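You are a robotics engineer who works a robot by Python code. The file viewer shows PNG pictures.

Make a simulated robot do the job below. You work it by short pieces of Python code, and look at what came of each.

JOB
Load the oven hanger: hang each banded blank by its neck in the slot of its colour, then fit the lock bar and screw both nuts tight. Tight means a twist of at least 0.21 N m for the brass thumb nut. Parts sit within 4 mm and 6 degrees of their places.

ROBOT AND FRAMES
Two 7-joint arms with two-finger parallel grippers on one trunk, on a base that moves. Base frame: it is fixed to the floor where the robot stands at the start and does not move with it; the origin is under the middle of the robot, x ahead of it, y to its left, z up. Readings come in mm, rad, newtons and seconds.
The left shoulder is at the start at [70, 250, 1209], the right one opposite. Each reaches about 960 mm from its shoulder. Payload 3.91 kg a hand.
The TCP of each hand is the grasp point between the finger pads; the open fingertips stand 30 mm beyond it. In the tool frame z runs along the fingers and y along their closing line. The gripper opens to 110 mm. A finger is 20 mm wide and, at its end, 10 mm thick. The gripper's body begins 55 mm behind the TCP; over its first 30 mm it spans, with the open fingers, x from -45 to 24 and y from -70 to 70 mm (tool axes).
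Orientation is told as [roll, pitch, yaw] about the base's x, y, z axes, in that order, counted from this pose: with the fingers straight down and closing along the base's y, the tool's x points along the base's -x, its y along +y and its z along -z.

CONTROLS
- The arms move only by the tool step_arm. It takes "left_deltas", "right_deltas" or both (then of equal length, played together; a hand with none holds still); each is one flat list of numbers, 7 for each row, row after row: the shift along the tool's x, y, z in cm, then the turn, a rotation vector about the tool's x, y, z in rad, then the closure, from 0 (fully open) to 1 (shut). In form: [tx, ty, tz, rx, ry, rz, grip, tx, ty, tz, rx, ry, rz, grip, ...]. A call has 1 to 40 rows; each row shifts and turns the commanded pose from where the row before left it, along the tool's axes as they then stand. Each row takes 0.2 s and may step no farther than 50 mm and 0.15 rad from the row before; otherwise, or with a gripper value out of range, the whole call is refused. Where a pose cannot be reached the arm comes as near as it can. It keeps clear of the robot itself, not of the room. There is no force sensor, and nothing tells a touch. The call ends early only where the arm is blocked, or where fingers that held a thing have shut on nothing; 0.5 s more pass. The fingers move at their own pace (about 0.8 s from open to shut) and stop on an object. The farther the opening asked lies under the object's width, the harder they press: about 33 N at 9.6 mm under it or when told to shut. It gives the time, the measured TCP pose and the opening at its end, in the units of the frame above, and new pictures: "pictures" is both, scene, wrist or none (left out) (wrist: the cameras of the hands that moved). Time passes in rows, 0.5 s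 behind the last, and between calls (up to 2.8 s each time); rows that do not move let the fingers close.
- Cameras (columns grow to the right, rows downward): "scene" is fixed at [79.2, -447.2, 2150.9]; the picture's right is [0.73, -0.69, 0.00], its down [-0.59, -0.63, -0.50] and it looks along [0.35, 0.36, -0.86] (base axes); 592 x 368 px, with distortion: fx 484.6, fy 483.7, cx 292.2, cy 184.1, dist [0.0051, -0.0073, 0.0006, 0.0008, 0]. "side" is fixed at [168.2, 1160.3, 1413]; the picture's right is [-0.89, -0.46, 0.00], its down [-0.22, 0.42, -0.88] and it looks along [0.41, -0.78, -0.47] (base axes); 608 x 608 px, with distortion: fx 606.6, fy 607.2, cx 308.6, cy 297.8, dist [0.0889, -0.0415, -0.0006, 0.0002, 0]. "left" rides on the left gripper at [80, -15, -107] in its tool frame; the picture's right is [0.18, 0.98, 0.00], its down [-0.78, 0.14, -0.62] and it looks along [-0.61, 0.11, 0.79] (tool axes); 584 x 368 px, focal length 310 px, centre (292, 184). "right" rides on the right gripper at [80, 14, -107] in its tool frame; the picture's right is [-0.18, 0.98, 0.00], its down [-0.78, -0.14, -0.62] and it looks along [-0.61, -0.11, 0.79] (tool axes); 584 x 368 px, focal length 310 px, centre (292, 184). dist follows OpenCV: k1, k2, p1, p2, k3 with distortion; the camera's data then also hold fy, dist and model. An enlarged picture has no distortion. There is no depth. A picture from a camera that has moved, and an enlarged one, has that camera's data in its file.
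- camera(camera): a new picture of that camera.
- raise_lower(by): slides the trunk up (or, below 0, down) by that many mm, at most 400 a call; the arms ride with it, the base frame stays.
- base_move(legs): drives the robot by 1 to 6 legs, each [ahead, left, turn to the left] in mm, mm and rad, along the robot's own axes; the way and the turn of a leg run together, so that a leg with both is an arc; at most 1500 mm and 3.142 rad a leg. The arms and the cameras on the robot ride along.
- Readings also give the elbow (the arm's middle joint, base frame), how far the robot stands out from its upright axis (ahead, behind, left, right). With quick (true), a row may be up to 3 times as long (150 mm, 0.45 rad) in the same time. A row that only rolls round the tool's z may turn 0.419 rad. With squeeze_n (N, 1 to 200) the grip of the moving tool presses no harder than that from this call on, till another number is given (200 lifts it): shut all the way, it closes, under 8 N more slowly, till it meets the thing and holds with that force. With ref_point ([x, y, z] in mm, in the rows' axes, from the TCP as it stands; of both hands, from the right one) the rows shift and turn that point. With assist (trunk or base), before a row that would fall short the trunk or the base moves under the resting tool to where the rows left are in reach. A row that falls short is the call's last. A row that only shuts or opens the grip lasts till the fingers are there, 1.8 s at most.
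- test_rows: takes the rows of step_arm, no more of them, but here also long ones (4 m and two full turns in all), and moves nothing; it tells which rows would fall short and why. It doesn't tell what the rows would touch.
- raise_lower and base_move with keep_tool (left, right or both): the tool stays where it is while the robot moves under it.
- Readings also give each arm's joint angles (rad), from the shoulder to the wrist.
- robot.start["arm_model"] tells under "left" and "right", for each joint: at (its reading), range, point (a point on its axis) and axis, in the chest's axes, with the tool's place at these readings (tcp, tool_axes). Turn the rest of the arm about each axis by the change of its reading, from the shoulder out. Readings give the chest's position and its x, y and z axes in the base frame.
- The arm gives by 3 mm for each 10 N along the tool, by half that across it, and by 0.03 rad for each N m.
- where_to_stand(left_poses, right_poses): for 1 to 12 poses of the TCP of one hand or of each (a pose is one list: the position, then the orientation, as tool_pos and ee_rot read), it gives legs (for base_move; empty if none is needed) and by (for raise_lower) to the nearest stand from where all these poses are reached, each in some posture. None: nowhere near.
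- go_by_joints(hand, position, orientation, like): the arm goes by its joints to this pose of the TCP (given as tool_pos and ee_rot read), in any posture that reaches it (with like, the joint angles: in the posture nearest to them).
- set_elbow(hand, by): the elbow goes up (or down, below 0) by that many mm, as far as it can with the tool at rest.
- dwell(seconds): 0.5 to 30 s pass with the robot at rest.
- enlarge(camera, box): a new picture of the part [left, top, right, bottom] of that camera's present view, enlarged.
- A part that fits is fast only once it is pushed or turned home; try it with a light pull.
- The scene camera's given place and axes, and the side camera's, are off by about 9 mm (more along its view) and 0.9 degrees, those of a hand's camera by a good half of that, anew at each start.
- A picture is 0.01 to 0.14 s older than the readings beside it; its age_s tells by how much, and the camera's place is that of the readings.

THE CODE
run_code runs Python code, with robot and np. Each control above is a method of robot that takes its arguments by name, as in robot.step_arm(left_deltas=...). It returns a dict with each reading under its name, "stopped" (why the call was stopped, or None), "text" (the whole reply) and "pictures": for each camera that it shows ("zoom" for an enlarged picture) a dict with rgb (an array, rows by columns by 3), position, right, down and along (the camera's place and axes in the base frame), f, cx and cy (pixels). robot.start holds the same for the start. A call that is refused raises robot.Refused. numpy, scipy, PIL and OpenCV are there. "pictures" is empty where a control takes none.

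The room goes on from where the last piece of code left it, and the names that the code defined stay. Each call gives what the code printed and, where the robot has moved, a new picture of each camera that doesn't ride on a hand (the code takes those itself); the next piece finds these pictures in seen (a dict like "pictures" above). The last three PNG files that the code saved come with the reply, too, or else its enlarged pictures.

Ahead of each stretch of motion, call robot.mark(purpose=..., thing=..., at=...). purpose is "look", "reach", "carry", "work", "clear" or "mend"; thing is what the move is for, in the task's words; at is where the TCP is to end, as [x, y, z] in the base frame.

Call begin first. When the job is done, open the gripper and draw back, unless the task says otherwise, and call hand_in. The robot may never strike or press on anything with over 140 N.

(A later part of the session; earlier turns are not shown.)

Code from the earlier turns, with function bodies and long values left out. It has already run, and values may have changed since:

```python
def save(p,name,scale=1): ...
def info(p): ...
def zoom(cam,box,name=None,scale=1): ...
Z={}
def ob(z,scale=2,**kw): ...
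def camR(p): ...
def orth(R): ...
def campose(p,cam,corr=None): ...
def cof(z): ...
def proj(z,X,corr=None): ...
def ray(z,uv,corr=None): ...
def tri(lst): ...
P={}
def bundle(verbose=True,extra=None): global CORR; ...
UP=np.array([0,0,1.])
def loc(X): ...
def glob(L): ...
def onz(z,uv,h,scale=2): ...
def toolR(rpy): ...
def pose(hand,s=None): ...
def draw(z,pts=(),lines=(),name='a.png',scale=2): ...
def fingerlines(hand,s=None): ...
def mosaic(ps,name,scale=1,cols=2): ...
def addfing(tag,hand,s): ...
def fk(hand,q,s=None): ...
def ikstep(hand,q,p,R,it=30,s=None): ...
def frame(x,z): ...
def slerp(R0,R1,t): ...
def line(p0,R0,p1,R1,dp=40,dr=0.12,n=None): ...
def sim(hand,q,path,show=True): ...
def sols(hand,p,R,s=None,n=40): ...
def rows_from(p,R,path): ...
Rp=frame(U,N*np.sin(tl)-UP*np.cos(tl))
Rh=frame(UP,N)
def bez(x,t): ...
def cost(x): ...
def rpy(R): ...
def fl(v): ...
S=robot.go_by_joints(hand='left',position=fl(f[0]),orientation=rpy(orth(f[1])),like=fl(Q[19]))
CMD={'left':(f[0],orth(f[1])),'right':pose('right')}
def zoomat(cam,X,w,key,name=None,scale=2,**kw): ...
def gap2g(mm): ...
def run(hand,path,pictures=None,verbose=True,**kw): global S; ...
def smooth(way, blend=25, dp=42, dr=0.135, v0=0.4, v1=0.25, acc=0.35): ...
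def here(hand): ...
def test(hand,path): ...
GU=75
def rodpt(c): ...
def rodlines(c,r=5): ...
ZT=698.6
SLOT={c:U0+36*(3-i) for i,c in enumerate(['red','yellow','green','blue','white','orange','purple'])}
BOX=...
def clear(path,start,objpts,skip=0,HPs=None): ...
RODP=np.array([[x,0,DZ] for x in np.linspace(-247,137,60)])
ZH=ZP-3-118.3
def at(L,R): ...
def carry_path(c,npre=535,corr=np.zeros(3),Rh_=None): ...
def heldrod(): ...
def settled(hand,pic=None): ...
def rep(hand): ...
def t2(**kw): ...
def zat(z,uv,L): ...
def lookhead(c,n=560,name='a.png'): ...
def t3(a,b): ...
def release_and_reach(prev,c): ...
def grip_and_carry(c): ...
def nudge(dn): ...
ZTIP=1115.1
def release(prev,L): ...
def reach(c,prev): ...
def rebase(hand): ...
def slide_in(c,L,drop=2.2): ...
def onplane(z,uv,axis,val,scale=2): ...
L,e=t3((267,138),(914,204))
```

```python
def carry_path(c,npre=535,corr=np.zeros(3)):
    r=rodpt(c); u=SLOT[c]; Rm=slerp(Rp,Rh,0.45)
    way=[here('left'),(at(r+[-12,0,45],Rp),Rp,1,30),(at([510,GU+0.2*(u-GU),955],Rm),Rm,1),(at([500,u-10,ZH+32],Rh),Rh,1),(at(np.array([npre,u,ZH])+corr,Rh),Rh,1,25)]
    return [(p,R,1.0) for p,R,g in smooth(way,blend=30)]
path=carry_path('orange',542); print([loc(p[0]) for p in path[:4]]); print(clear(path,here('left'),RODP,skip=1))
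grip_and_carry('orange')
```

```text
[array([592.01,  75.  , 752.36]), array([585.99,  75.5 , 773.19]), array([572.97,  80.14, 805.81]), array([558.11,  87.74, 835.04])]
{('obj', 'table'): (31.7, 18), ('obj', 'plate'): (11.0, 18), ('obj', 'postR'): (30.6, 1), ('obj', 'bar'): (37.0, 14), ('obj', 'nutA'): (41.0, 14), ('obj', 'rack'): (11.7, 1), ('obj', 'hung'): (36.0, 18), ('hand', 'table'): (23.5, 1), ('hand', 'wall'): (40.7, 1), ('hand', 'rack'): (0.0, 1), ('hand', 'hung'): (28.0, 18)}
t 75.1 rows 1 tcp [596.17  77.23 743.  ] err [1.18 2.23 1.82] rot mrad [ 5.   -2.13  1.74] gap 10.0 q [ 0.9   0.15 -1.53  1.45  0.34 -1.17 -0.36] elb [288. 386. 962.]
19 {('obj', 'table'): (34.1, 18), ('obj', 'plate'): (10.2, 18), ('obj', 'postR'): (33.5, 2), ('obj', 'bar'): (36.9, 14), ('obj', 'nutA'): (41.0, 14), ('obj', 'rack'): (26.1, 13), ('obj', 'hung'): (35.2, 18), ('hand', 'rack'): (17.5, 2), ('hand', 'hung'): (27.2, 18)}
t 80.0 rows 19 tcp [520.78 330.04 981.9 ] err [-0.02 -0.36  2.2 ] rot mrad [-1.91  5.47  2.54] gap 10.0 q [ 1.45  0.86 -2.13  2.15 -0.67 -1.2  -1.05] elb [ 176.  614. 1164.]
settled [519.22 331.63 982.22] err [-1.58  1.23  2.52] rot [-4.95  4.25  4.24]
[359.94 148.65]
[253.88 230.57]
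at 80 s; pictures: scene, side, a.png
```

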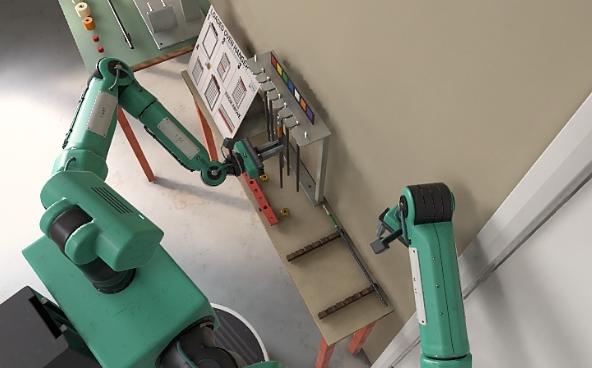

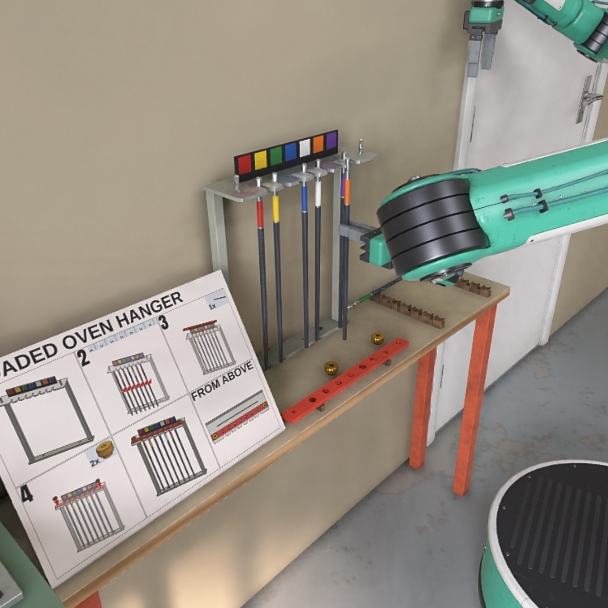

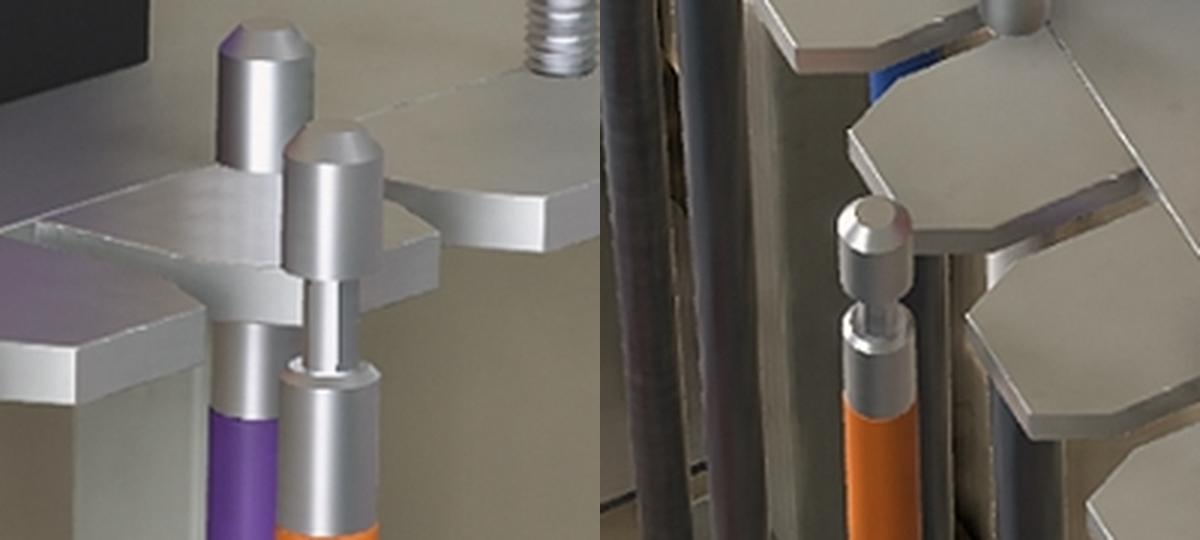

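```python
L,e=t3((335,126),(875,212)); print(L,e)
assert e.max()<0.8
def slide_in(c,L,drop=2.2):
    p,R,g=here('left'); ps,Rs=settled('left'); err=loc(0.7*ps+0.3*pose('left')[0]-p); L=L-np.array([0.3,0.7,0.5])*err; print('err',err,'tip at command',L)
    dn=585.2-L[0]; du=SLOT[c]-L[1]; dz=ZTIP-0.2-L[2]
    ns=[]; x=0
    if L[0]<548: x=548-L[0]; ns.append(x)
    k=int(np.ceil((dn-3-x)/9)); ns+=list(x+(dn-3-x)*np.arange(1,k+1)/k)
    path=[(p+glob([a,du,dz]),R,1) for a in ns]+[(p+glob([dn,du,dz]),R,1),(p+glob([dn,du,dz-drop]),R,1)]
    run('left',path); rep('left'); lookhead(c,580)
    for k in('sd_h3','sc_h3'): print(proj(k,glob([583.5,SLOT[c],1112.8])))
slide_in('orange',L)
```

```text
[ 544.28  331.46 1116.86] [0.13 0.13]
err [-1.11  0.75  2.42] tip at command [ 544.62  330.93 1115.65]
t 81.8 rows 7 tcp [560.98 332.45 978.6 ] err [-0.4   1.68  1.85] rot mrad [ 4.64 -3.48  2.36] gap 10.0 q [ 1.45  0.8  -2.11  2.03 -0.65 -1.15 -1.01] elb [ 197.  604. 1165.]
settled [561.29 331.33 977.29] err [-0.09  0.56  0.54] rot [-1.49 -2.5   0.91]
[278.15 155.07]
[323.08 212.6 ]
at 82 s; pictures: scene, side, a.png
```

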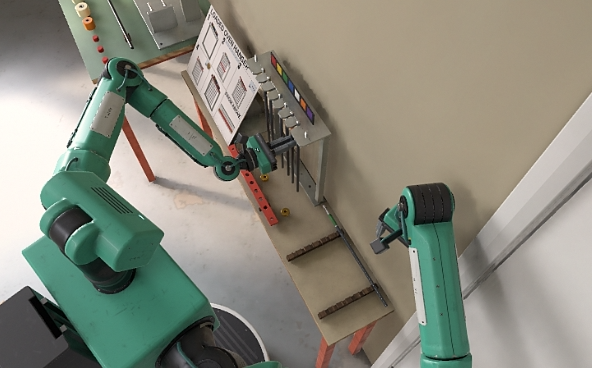

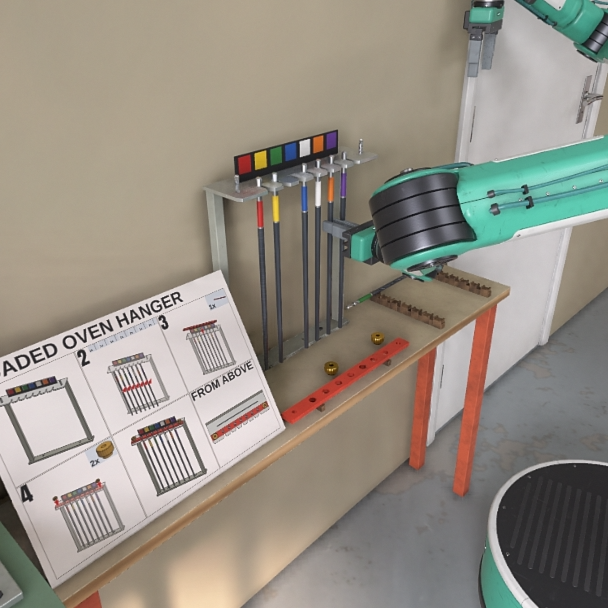

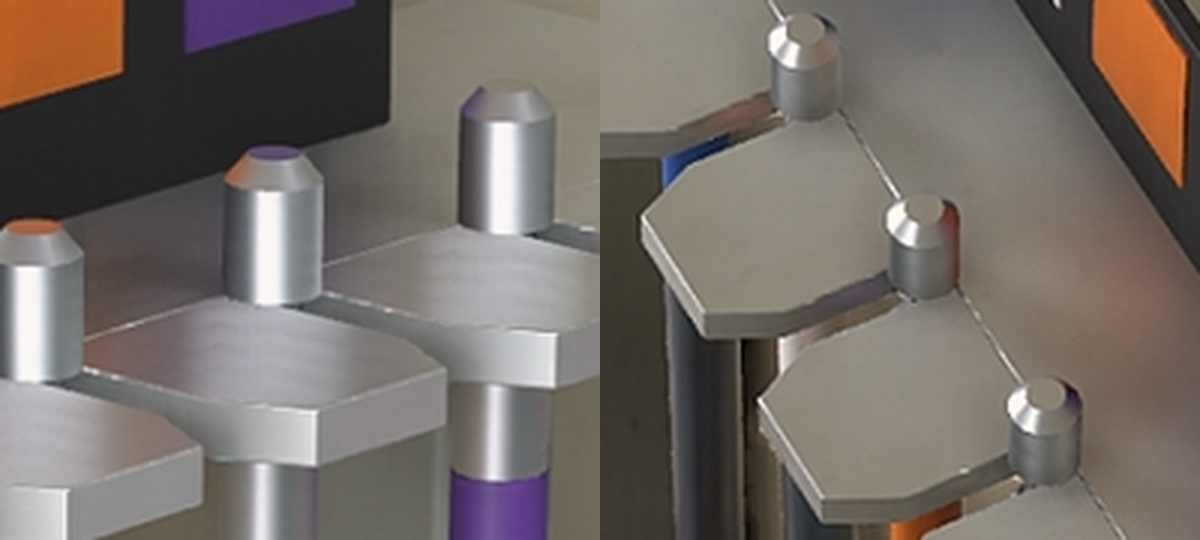

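```python
L,e=t3((274,153),(924,209)); print(L,e)
release('orange',L); reach('green','orange')
```

```text
[ 583.8   331.62 1113.03] [0.02 0.02]
t 83.3 rows 4 tcp [516.32 330.74 978.6 ] err [-0.07 -0.03  1.85] rot mrad [ 0.78 -0.14  2.36] gap 24.0 q [ 1.45  0.86 -2.15  2.15 -0.69 -1.21 -1.04] elb [ 176.  616. 1166.]
18 {('hand', 'table'): (5.3, 17), ('hand', 'wall'): (5.8, 17), ('hand', 'rack'): (0.0, 15), ('hand', 'hung'): (31.3, 1)}
t 87.4 rows 18 tcp [623.64  76.49 742.6 ] err [-1.29  1.49  1.51] rot mrad [-3.   -1.13 -0.25] gap 24.0 q [ 0.88  0.11 -1.46  1.35  0.34 -1.13 -0.45] elb [292. 368. 955.]
settled [623.64  76.67 742.76] err [-1.29  1.67  1.67] rot [-2.82 -2.12  0.24]
[278.15 155.07]
[323.08 212.6 ]
at 87 s; pictures: scene, side, b.png, a.png
```

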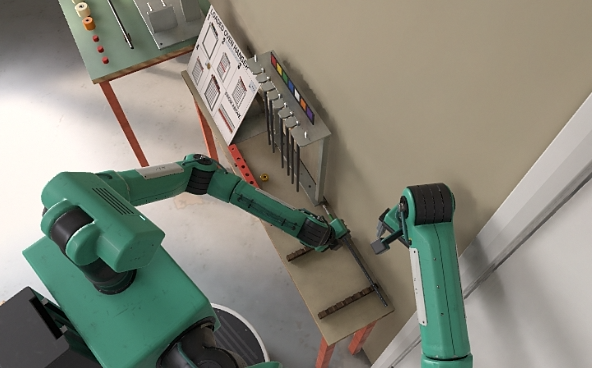

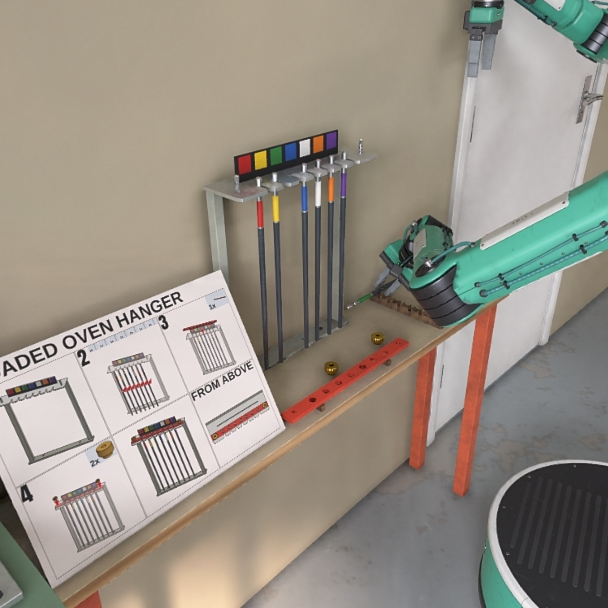

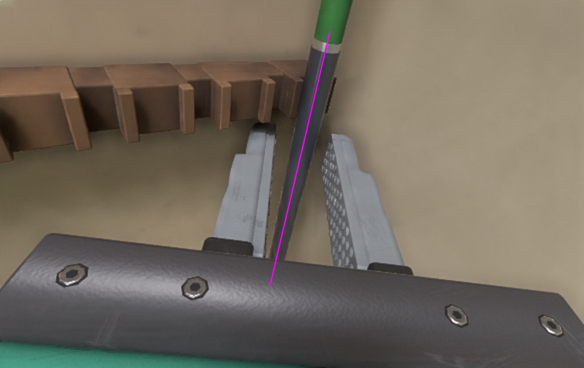

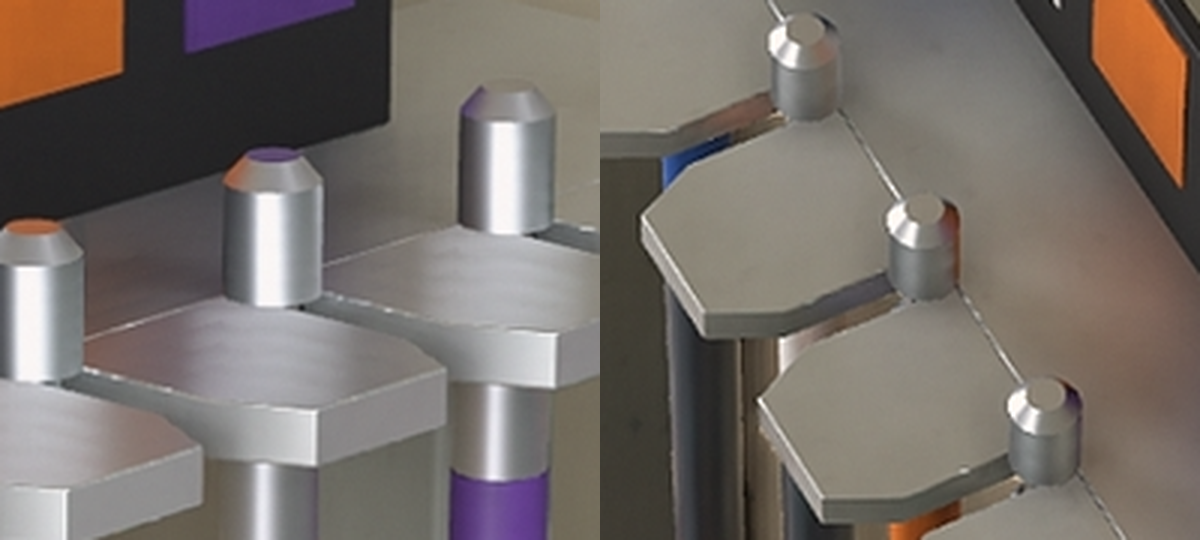

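```python
grip_and_carry('green')
```

```text
t 87.9 rows 1 tcp [623.86  76.45 742.6 ] err [-1.07  1.45  1.51] rot mrad [-2.   -0.13 -1.25] gap 10.0 q [ 0.88  0.11 -1.46  1.35  0.34 -1.13 -0.45] elb [292. 368. 955.]
19 {('obj', 'table'): (34.1, 18), ('obj', 'wall'): (40.7, 2), ('obj', 'plate'): (10.2, 18), ('obj', 'postR'): (15.1, 3), ('obj', 'bar'): (36.6, 13), ('obj', 'nutB'): (27.6, 17), ('obj', 'rack'): (29.0, 12), ('obj', 'hung'): (35.2, 18), ('hand', 'wall'): (20.0, 2), ('hand', 'rack'): (17.2, 2), ('hand', 'hung'): (27.2, 18)}
t 92.2 rows 19 tcp [520.79 439.3  980.9 ] err [-0.01  0.9   1.2 ] rot mrad [-5.15  4.43  3.54] gap 9.9 q [ 1.46  1.09 -2.11  2.04 -0.84 -0.92 -0.88] elb [  90.  646. 1178.]
settled [520.31 440.21 980.55] err [-0.49  1.81  0.85] rot [-6.29  4.1   5.9 ]
[353.76 145.43]
[250.42 226.28]
at 92 s; pictures: scene, side, a.png
```

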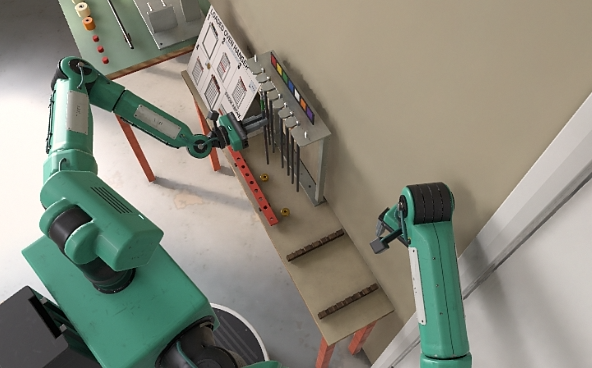

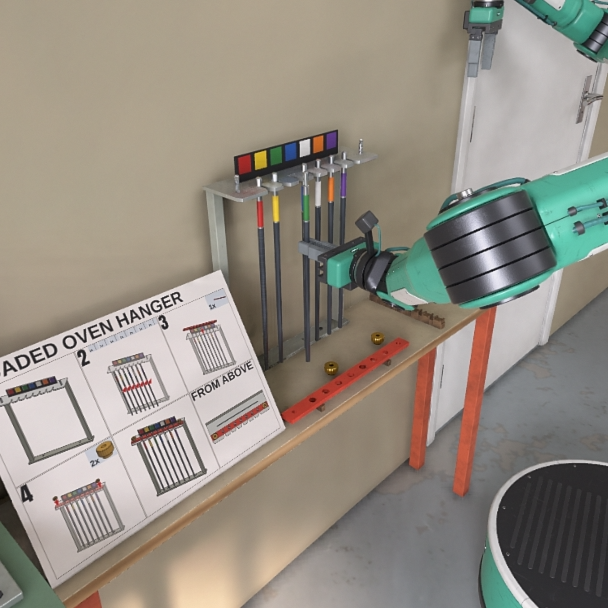

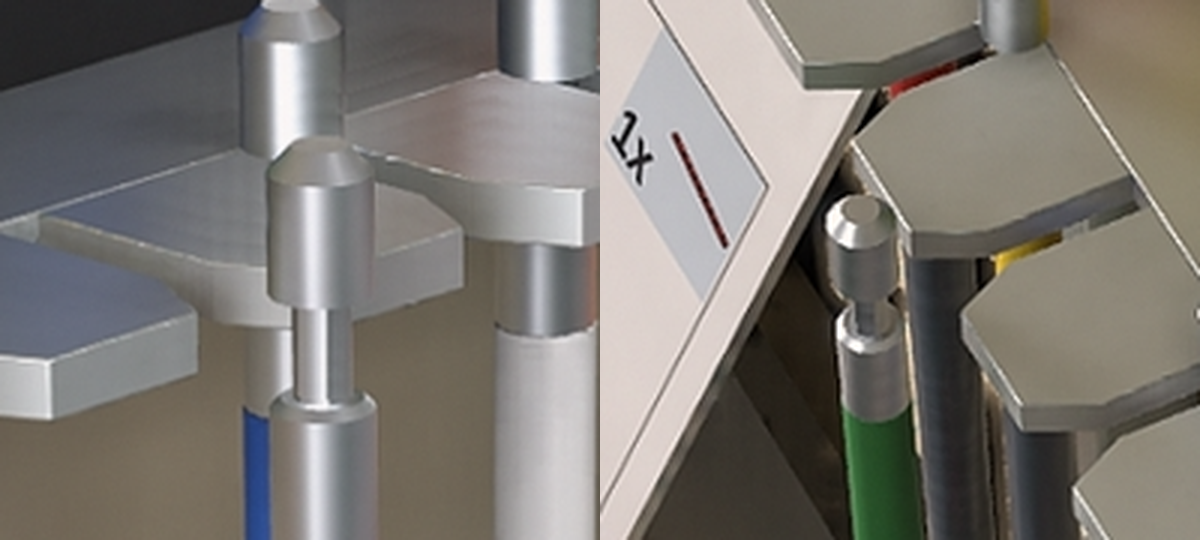

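```python
L,e=t3((320,145),(860,210)); print(L,e)
assert e.max()<0.8
slide_in('green',L)
```

```text
[ 543.44  441.31 1115.12] [0.05 0.05]
err [-0.34  1.54  0.96] tip at command [ 543.55  440.23 1114.65]
t 93.9 rows 7 tcp [560.94 439.71 979.6 ] err [-1.51  2.25  1.85] rot mrad [1.74 0.45 5.36] gap 9.9 q [ 1.48  1.   -2.11  1.94 -0.81 -0.9  -0.85] elb [ 125.  642. 1178.]
settled [560.59 438.93 977.89] err [-1.87  1.46  0.14] rot [-1.57  1.24  4.21]
[273.7  147.41]
[320.3  208.67]
at 94 s; pictures: scene, side, a.png
```

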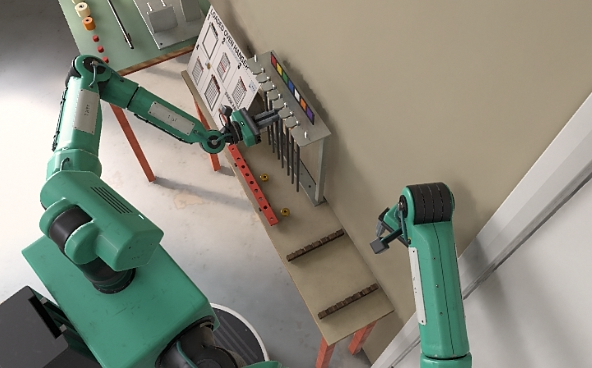

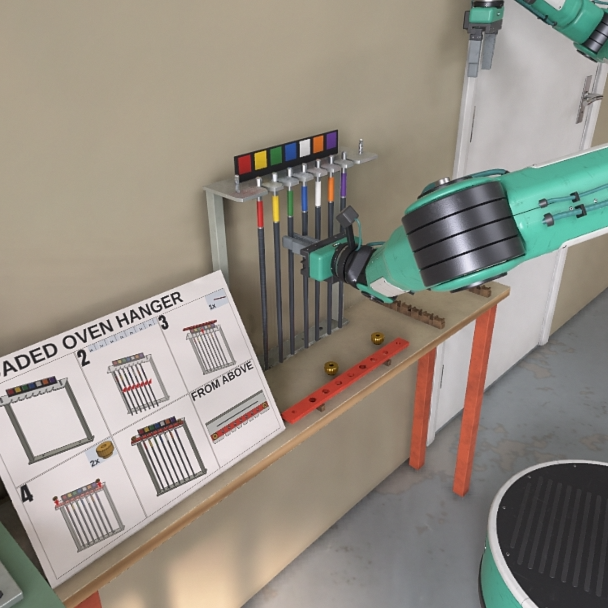

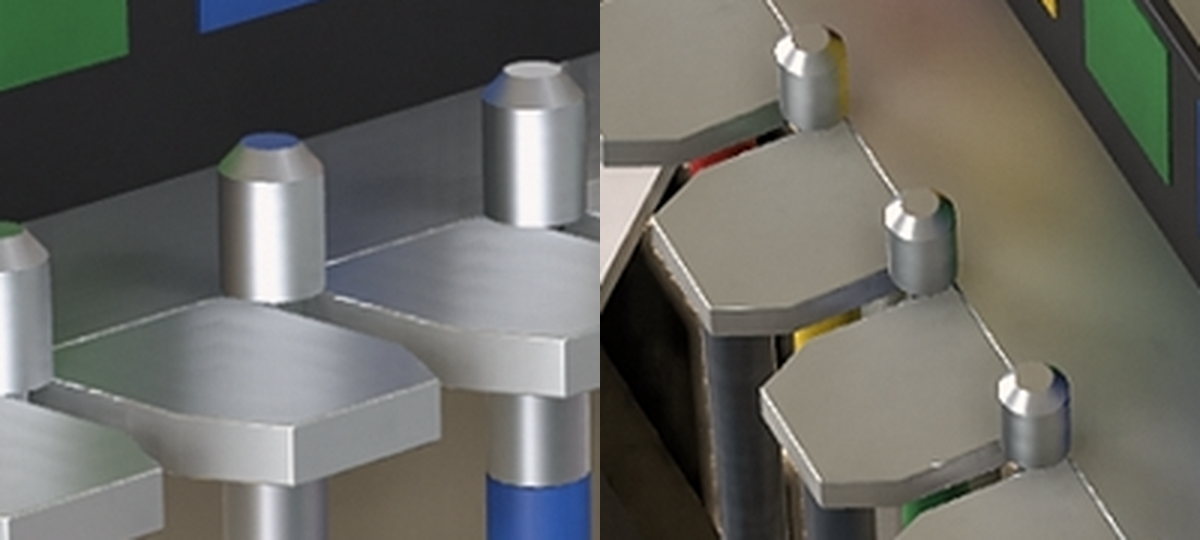

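```python
L,e=t3((271,141),(920,202)); print(L,e)
bL,bR=loc(P['bsL']),loc(P['bsR']); bC=(bL+bR)/2; Rb=frame(glob((bL-bR)*[1,1,0]),-UP); print(bC)
print('bar bottom',zat('sd_heads',(765,1050),loc(P['bcRf'])))
pb=glob([bC[0],bC[1],739.5]); GB=gap2g(40)
release('green',L)
robot.mark(purpose='reach',thing='lock bar',at=fl(pb))
path=smooth([here('left'),(pb+70*UP,Rb,GB),(pb+22*UP,Rb,GB,25)],blend=20)
cl=clear(path,here('left'),None); print(len(path),cl); t=test('left',path); print(t)
assert t.startswith('every') and cl[('hand','hung')][0]>15
run('left',path); rep('left')
Z['l_b']=robot.camera(camera='left')['pictures']['left']; draw('l_b',pts=[P[k] for k in('b1','b2','b3','b4','b5','b6','b7','nutB')],lines=fingerlines('left'),name='a.png')
```

```text
[ 583.61  439.68 1113.57] [0.14 0.14]
[463.24 403.71 718.47]
bar bottom 710.8052384053241
t 95.4 rows 4 tcp [516.08 438.68 978.6 ] err [-1.37  1.21  0.85] rot mrad [3.66 1.   4.36] gap 24.0 q [ 1.48  1.09 -2.14  2.05 -0.85 -0.94 -0.87] elb [  92.  646. 1179.]
20 {('hand', 'table'): (32.9, 19), ('hand', 'bar'): (14.6, 19), ('hand', 'nutB'): (18.9, 19), ('hand', 'hung'): (30.7, 0)}
every row is in reach
t 99.7 rows 20 tcp [463.19 403.7  762.4 ] err [-0.05 -0.01  0.9 ] rot mrad [ 1.    2.   -3.57] gap 38.9 q [ 1.3   0.79 -1.88  1.67  1.31 -1.1  -0.88] elb [ 198.  602. 1126.]
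settled [462.82 404.48 762.84] err [-0.42  0.77  1.34] rot [-0.93  2.1  -1.22]
at 100 s; pictures: scene, side, a.png
```

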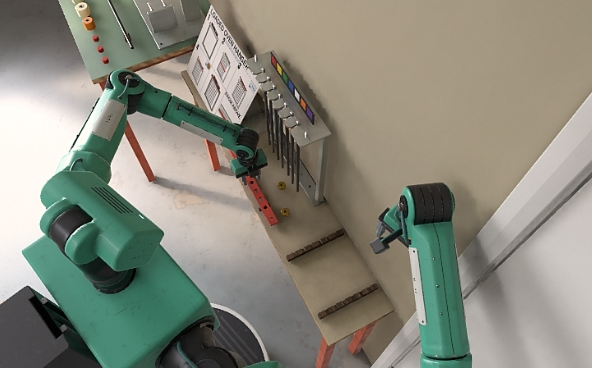

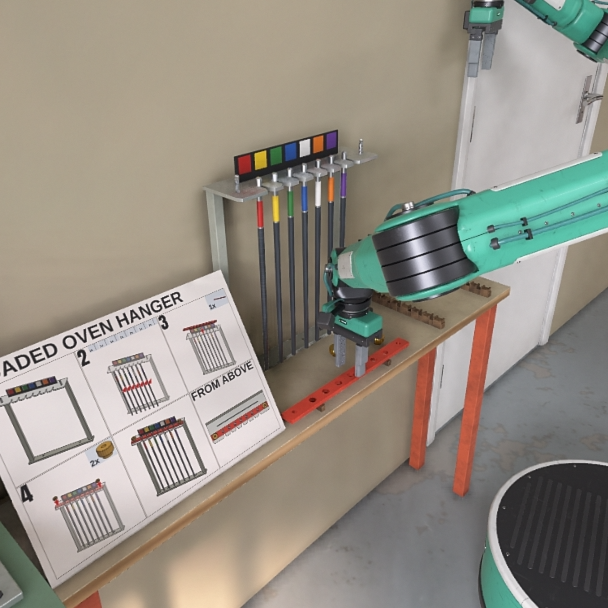

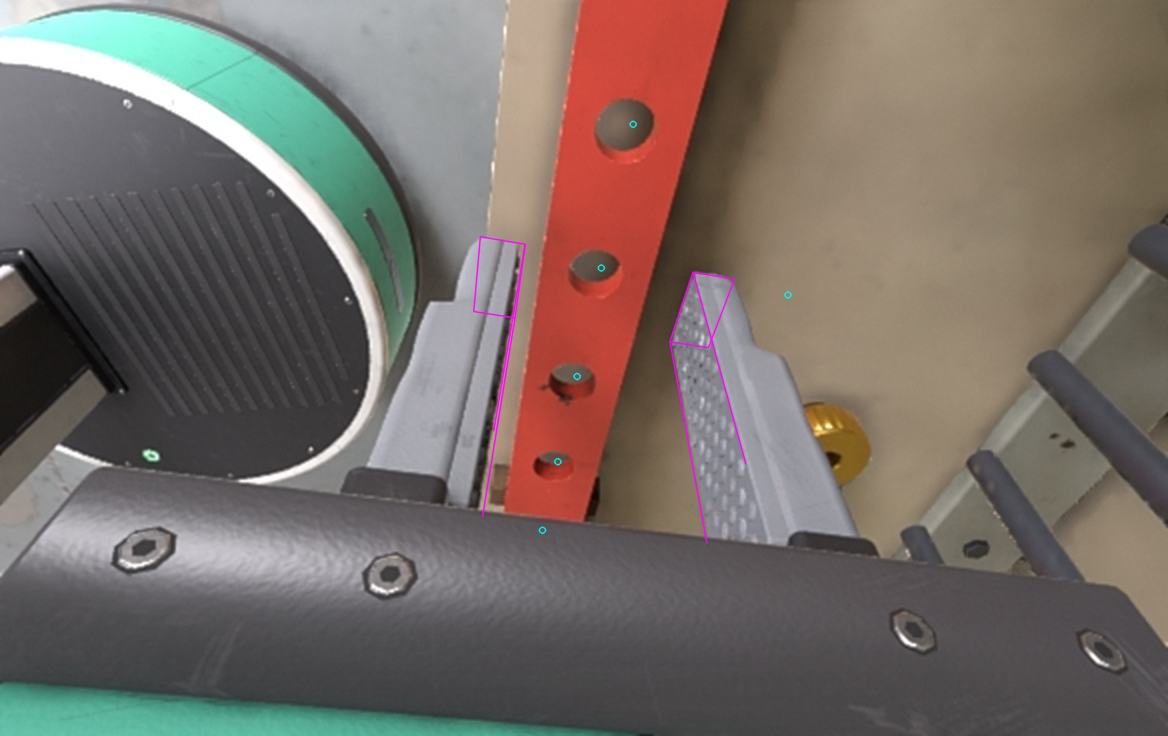

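```python
print(S['text'])
for p_,R_,g in path[-8:]: print(loc(p_),loc(R_[:,2]))
X=glob([545,360,712])
zoomat('scene',X,90,'sc_n','a.png'); zoomat('side',X,100,'sd_n','b.png'); Z['l_n']=zoom('left',[360,185,470,255],'c.png',2)
```

```text
time_s: 99.7
left_tool_pos: [556.7, 260.0, 762.4]
left_ee_rot: [-0.002, 0.001, -1.852]
left_finger_gap: 38.9
left_joint angles: [1.304, 0.791, -1.878, 1.672, 1.307, -1.103, -0.88]
left_elbow: [356.6, 524.0, 1126.4]
right_tool_pos: [516.6, -322.2, 1226.0]
right_ee_rot: [0.0, 0.0, 0.0]
right_finger_gap: 109.9
right_joint angles: [1.738, 1.0, -1.213, 1.857, -1.325, 2.014, -2.211]
right_elbow: [298.0, -575.4, 1252.2]
left joints allow a turn about the tool's z of: [2.094, -4.014]
trunk travel left (down, up): [-644.0, 296.0]
robot x, y, heading: [-2.2, -0.6, -0.003]
stands out: [617.0, 290.0, 603.0, 658.0]
chest position: [4.7, 0.6, 1210.6]
chest axes: [[1.0, 0.0, -0.0039], [0.0, 1.0, 0.0003], [0.0039, -0.0003, 1.0]]
[476.85 412.19 851.75] [ 0.33  0.25 -0.91]
[473.51 410.11 841.38] [ 0.25  0.2  -0.95]
[470.17 408.03 831.01] [ 0.16  0.14 -0.98]
[466.83 405.94 820.64] [ 0.08  0.08 -0.99]
[463.6  403.93 804.55] [ 0.01  0.01 -1.  ]
[463.24 403.71 781.83] [ 0.  0. -1.]
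[463.24 403.71 767.48] [ 0.  0. -1.]
[463.24 403.71 761.5 ] [ 0.  0. -1.]
at 100 s; pictures: a.png, b.png, c.png
```

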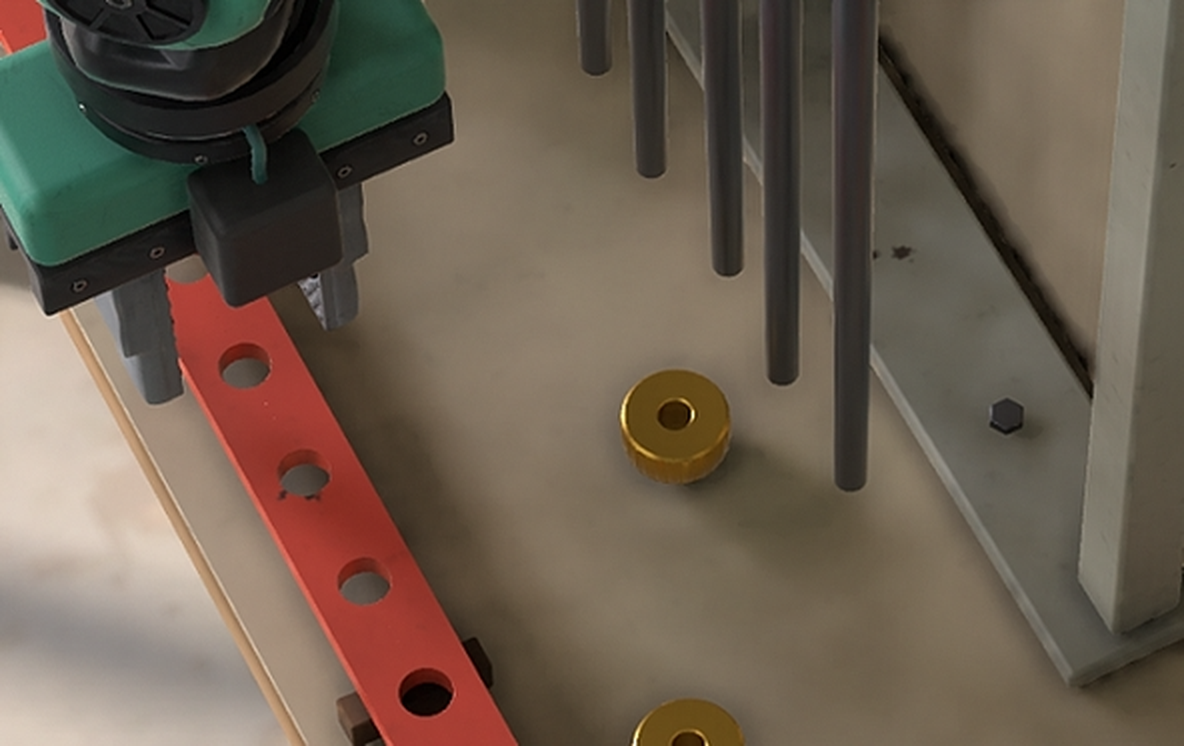

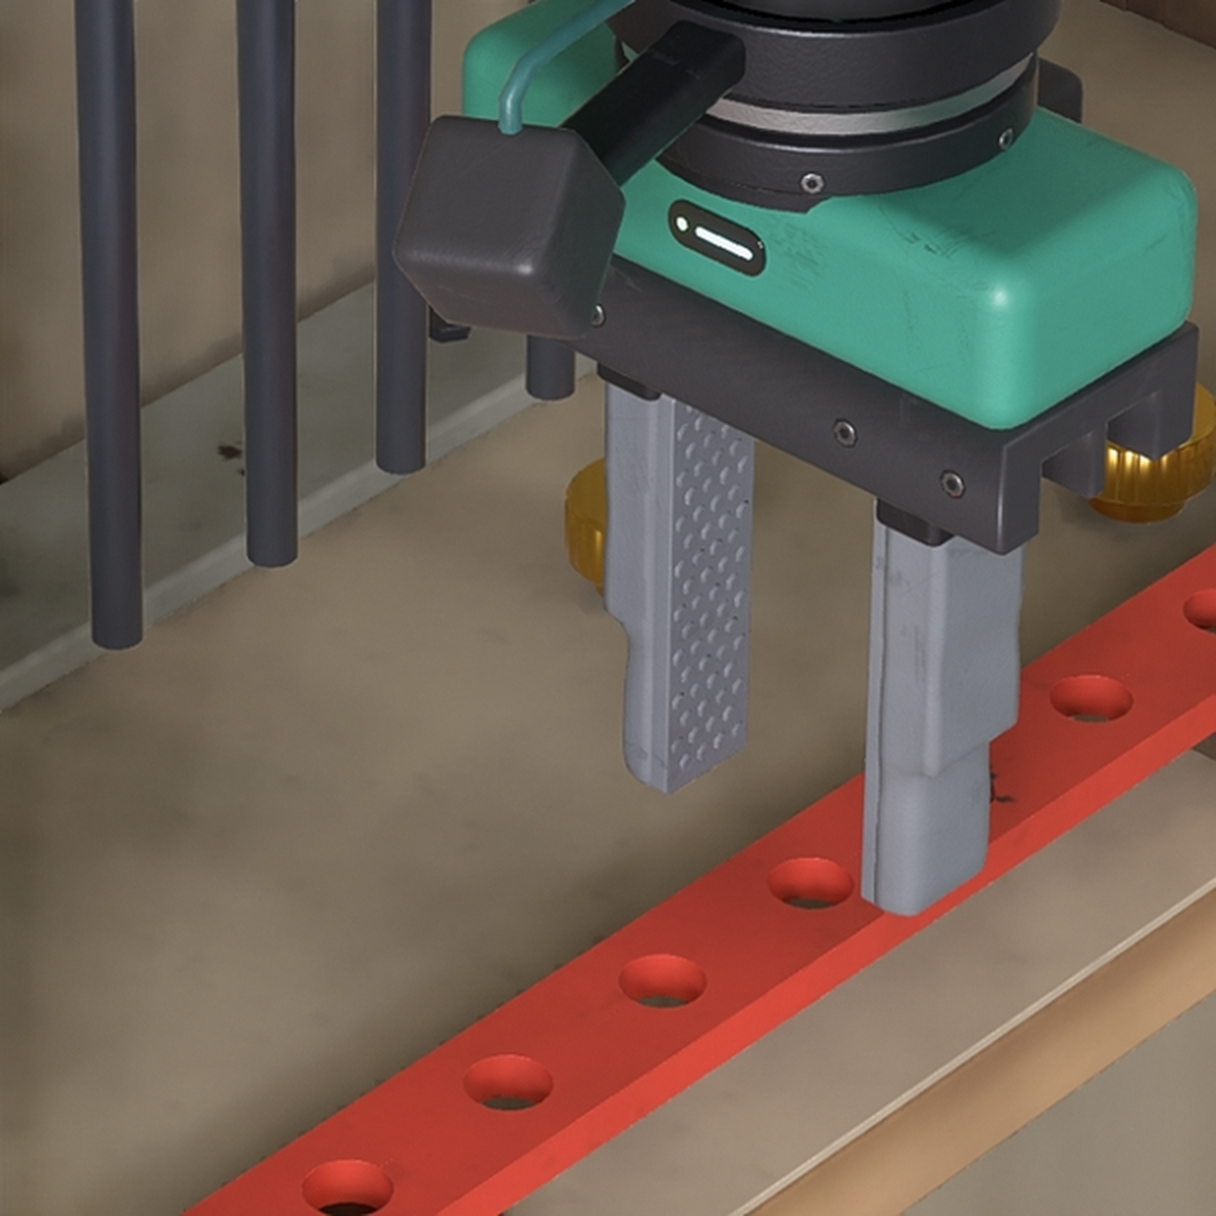

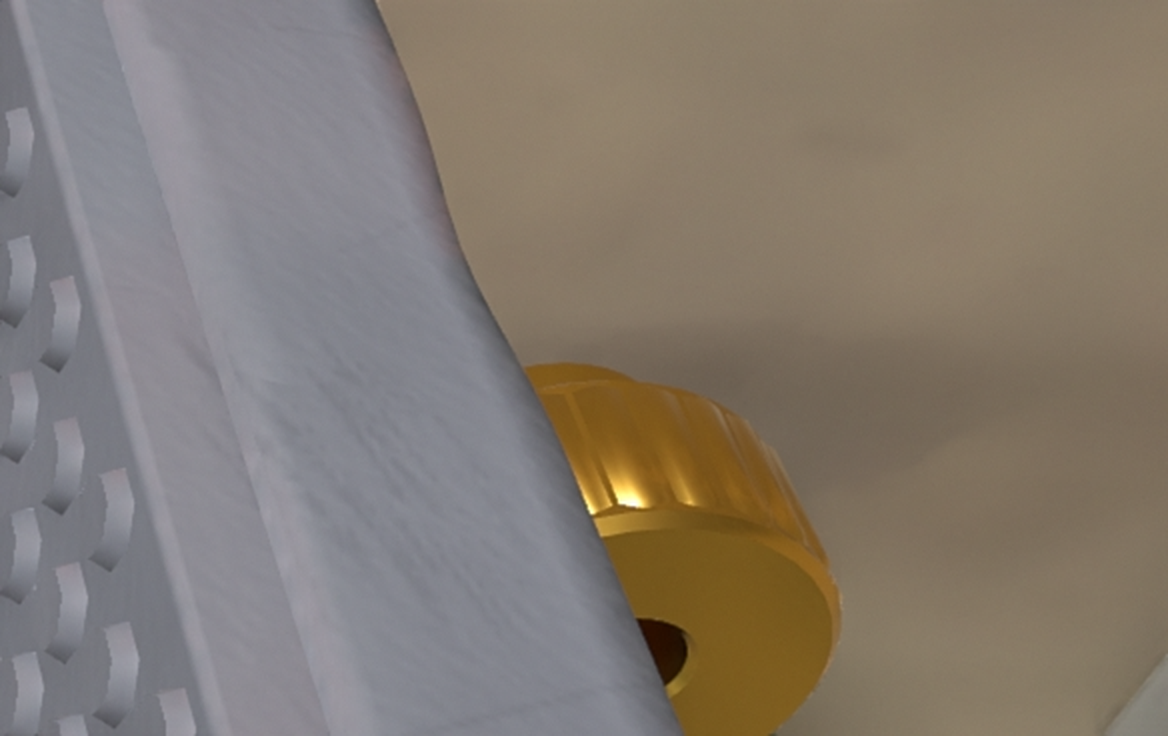

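```python
print('nutB',loc(onz('sc_n',(675,414),717.35)))
for uv in[(244,366),(304,472),(364,581),(426,692)]: print(loc(onz('sc_n',uv,718.45)))
zoomat('scene',glob([583,403,1105]),170,'sc_all','a.png',pts=[glob([583.5,SLOT[c],1112.8]) for c in SLOT])
run('left',smooth([here('left'),(pb,Rb,GB,14)])+[(pb,Rb,GB),(pb,Rb,1.0)]); rep('left')
zoomat('side',pb-25*UP,160,'sd_b','b.png',scale=2,pts=[P[k] for k in('b1','b2','b3','b4','b5','b6','b7','bsL','bsR')]);
```

```text
nutB [556.24 339.5  717.35]
[462.82 403.74 718.45]
[463.15 367.83 718.45]
[463.1  331.82 718.45]
[463.25 295.76 718.45]
t 101.7 rows 6 tcp [462.24 405.19 740.4 ] err [-1.    1.48  0.9 ] rot mrad [-1.01  3.    3.43] gap 27.6 q [ 1.27  0.77 -1.88  1.63  1.29 -1.07 -0.88] elb [ 197.  593. 1113.]
settled [463.17 406.09 739.93] err [-0.07  2.38  0.43] rot [1.27 4.32 4.29]
at 102 s; pictures: scene, side, a.png, b.png
```

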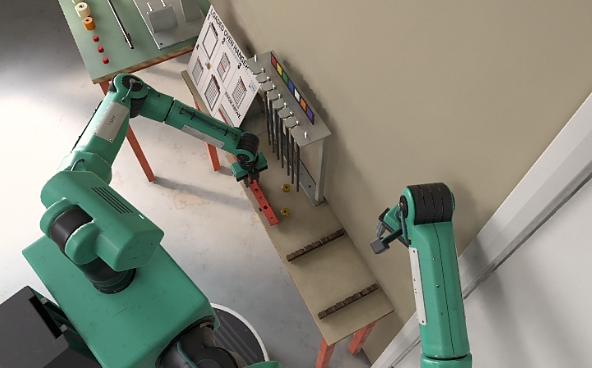

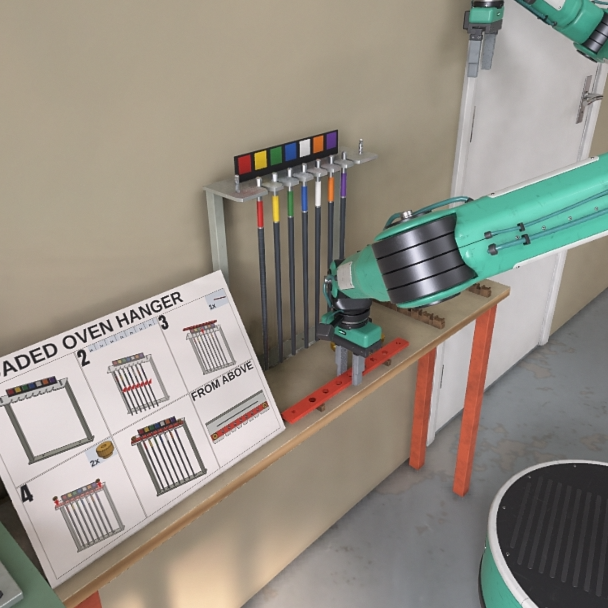

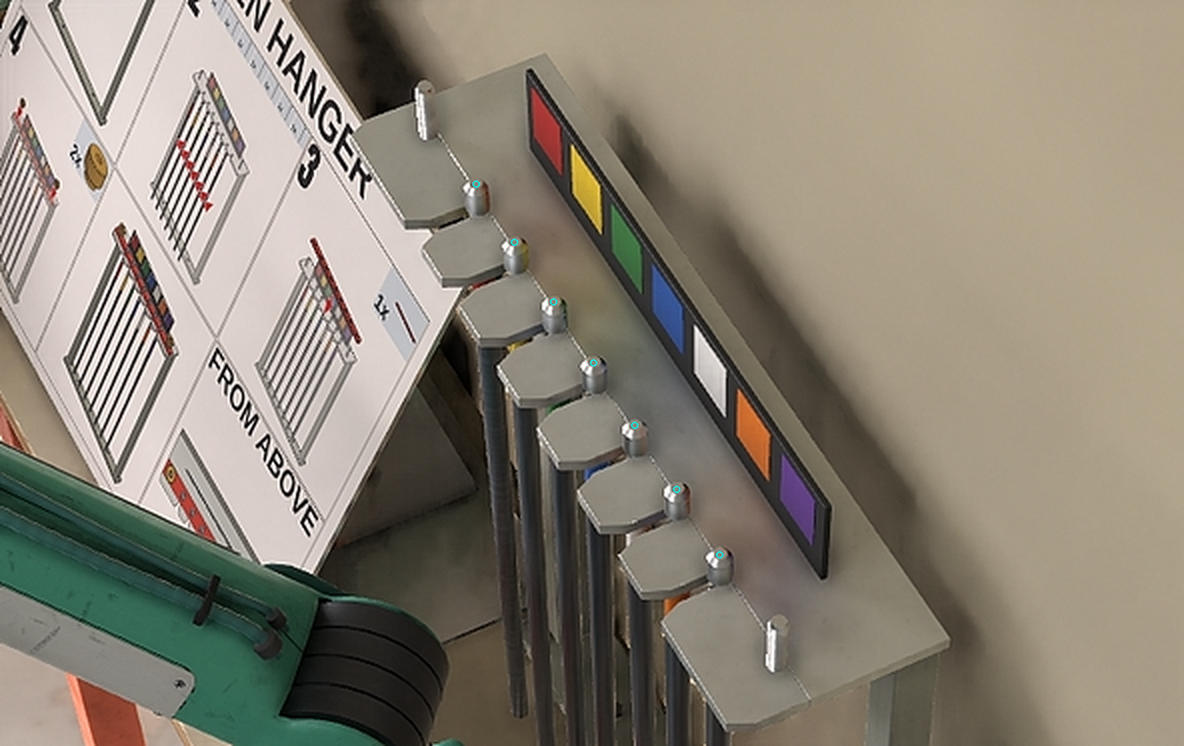

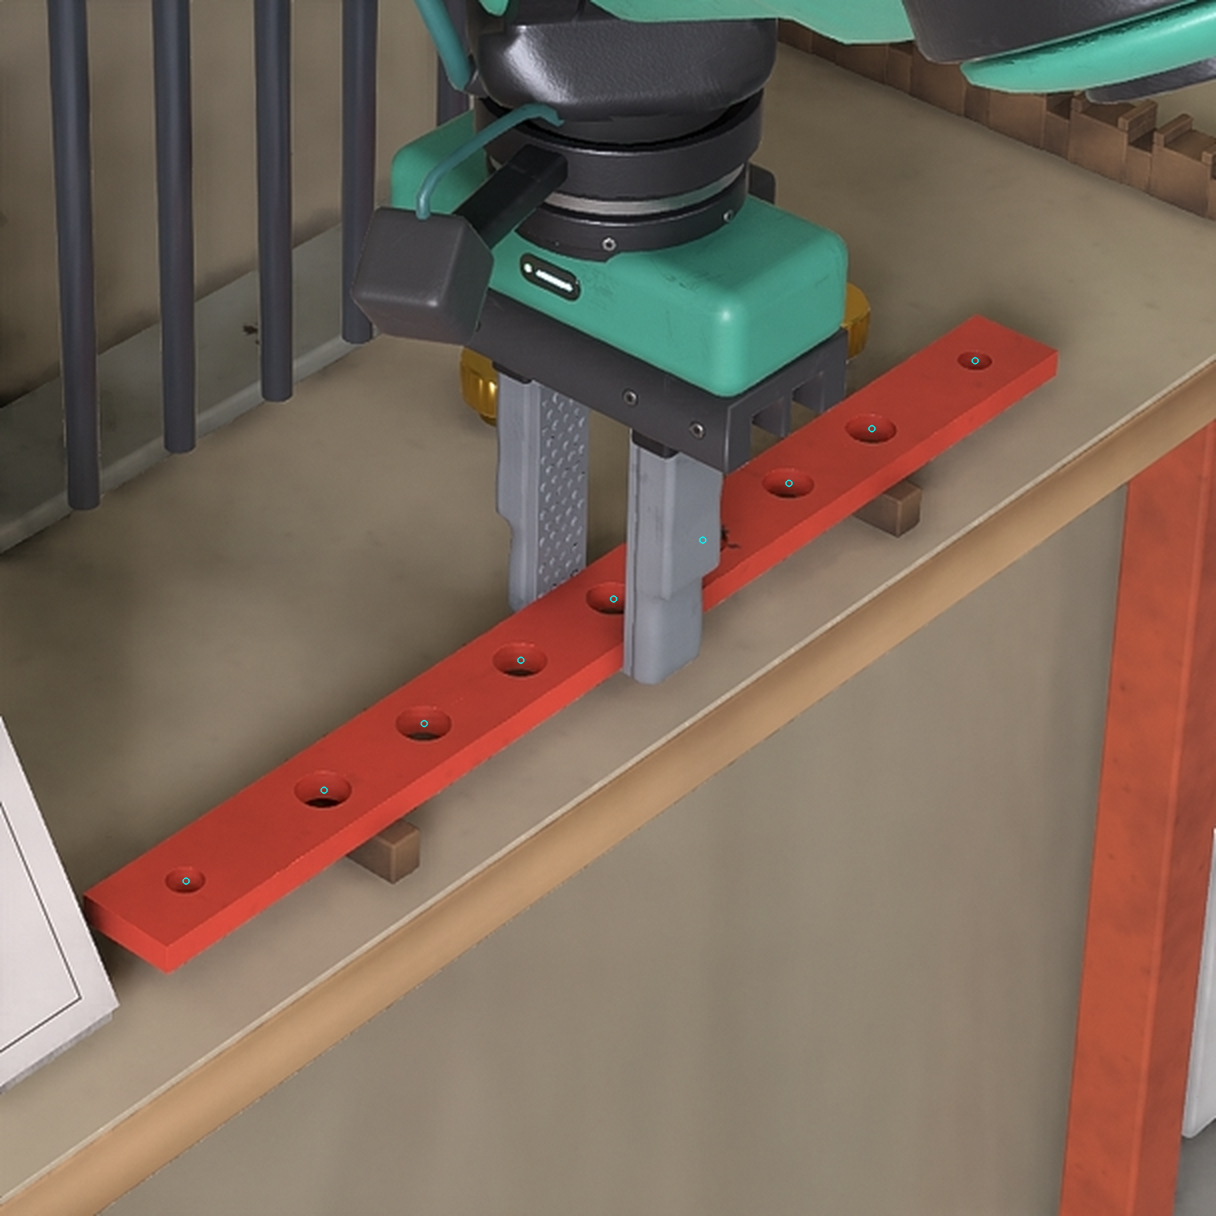

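```python
STL=loc(P['studL']); STR=np.array([583.65,248.0,1126.8]); print(STL,STR)
SC=(STL+STR)/2
robot.mark(purpose='carry',thing='lock bar',at=fl(glob([SC[0],SC[1]+1.8,1128])))
S=robot.raise_lower(by=170); print(S['text'])
for h in CMD: CMD[h]=(CMD[h][0]+170*UP,CMD[h][1])
rep('left')
zoomat('side',CMD['left'][0]-25*UP,200,'sd_b','a.png',scale=1,pts=[P[k]+170*UP for k in('b1','b2','b3','b4','b5','b6','b7','bsL','bsR')])
zoomat('scene',glob([545,360,712]),90,'sc_n','b.png',scale=1,pts=[glob([556.24,339.5,717.35])]);
```

```text
[ 583.02  558.75 1126.85] [ 583.65  248.   1126.8 ]
time_s: 104.4
left_tool_pos: [559.1, 262.2, 909.9]
left_ee_rot: [-0.003, -0.001, -1.845]
left_finger_gap: 27.6
left_joint angles: [1.274, 0.773, -1.89, 1.63, 1.295, -1.07, -0.881]
left_elbow: [356.9, 515.6, 1287.0]
right_tool_pos: [517.5, -320.4, 1394.3]
right_ee_rot: [0.002, 0.0, 0.0]
right_finger_gap: 109.9
right_joint angles: [1.747, 1.002, -1.225, 1.859, -1.319, 2.009, -2.211]
right_elbow: [295.9, -578.5, 1426.5]
trunk travel left (down, up): [-814.0, 126.0]
robot x, y, heading: [-2.2, -0.6, -0.003]
stands out: [619.0, 290.0, 598.0, 658.0]
chest position: [6.2, 0.5, 1378.5]
chest axes: [[1.0, 0.0, -0.0042], [0.0, 1.0, 0.0002], [0.0042, -0.0002, 1.0]]
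settled [464.18 406.81 909.04] err [ 0.93  3.1  -0.46] rot [-1.32  4.17  5.84]
at 104 s; pictures: scene, side, a.png, b.png
```

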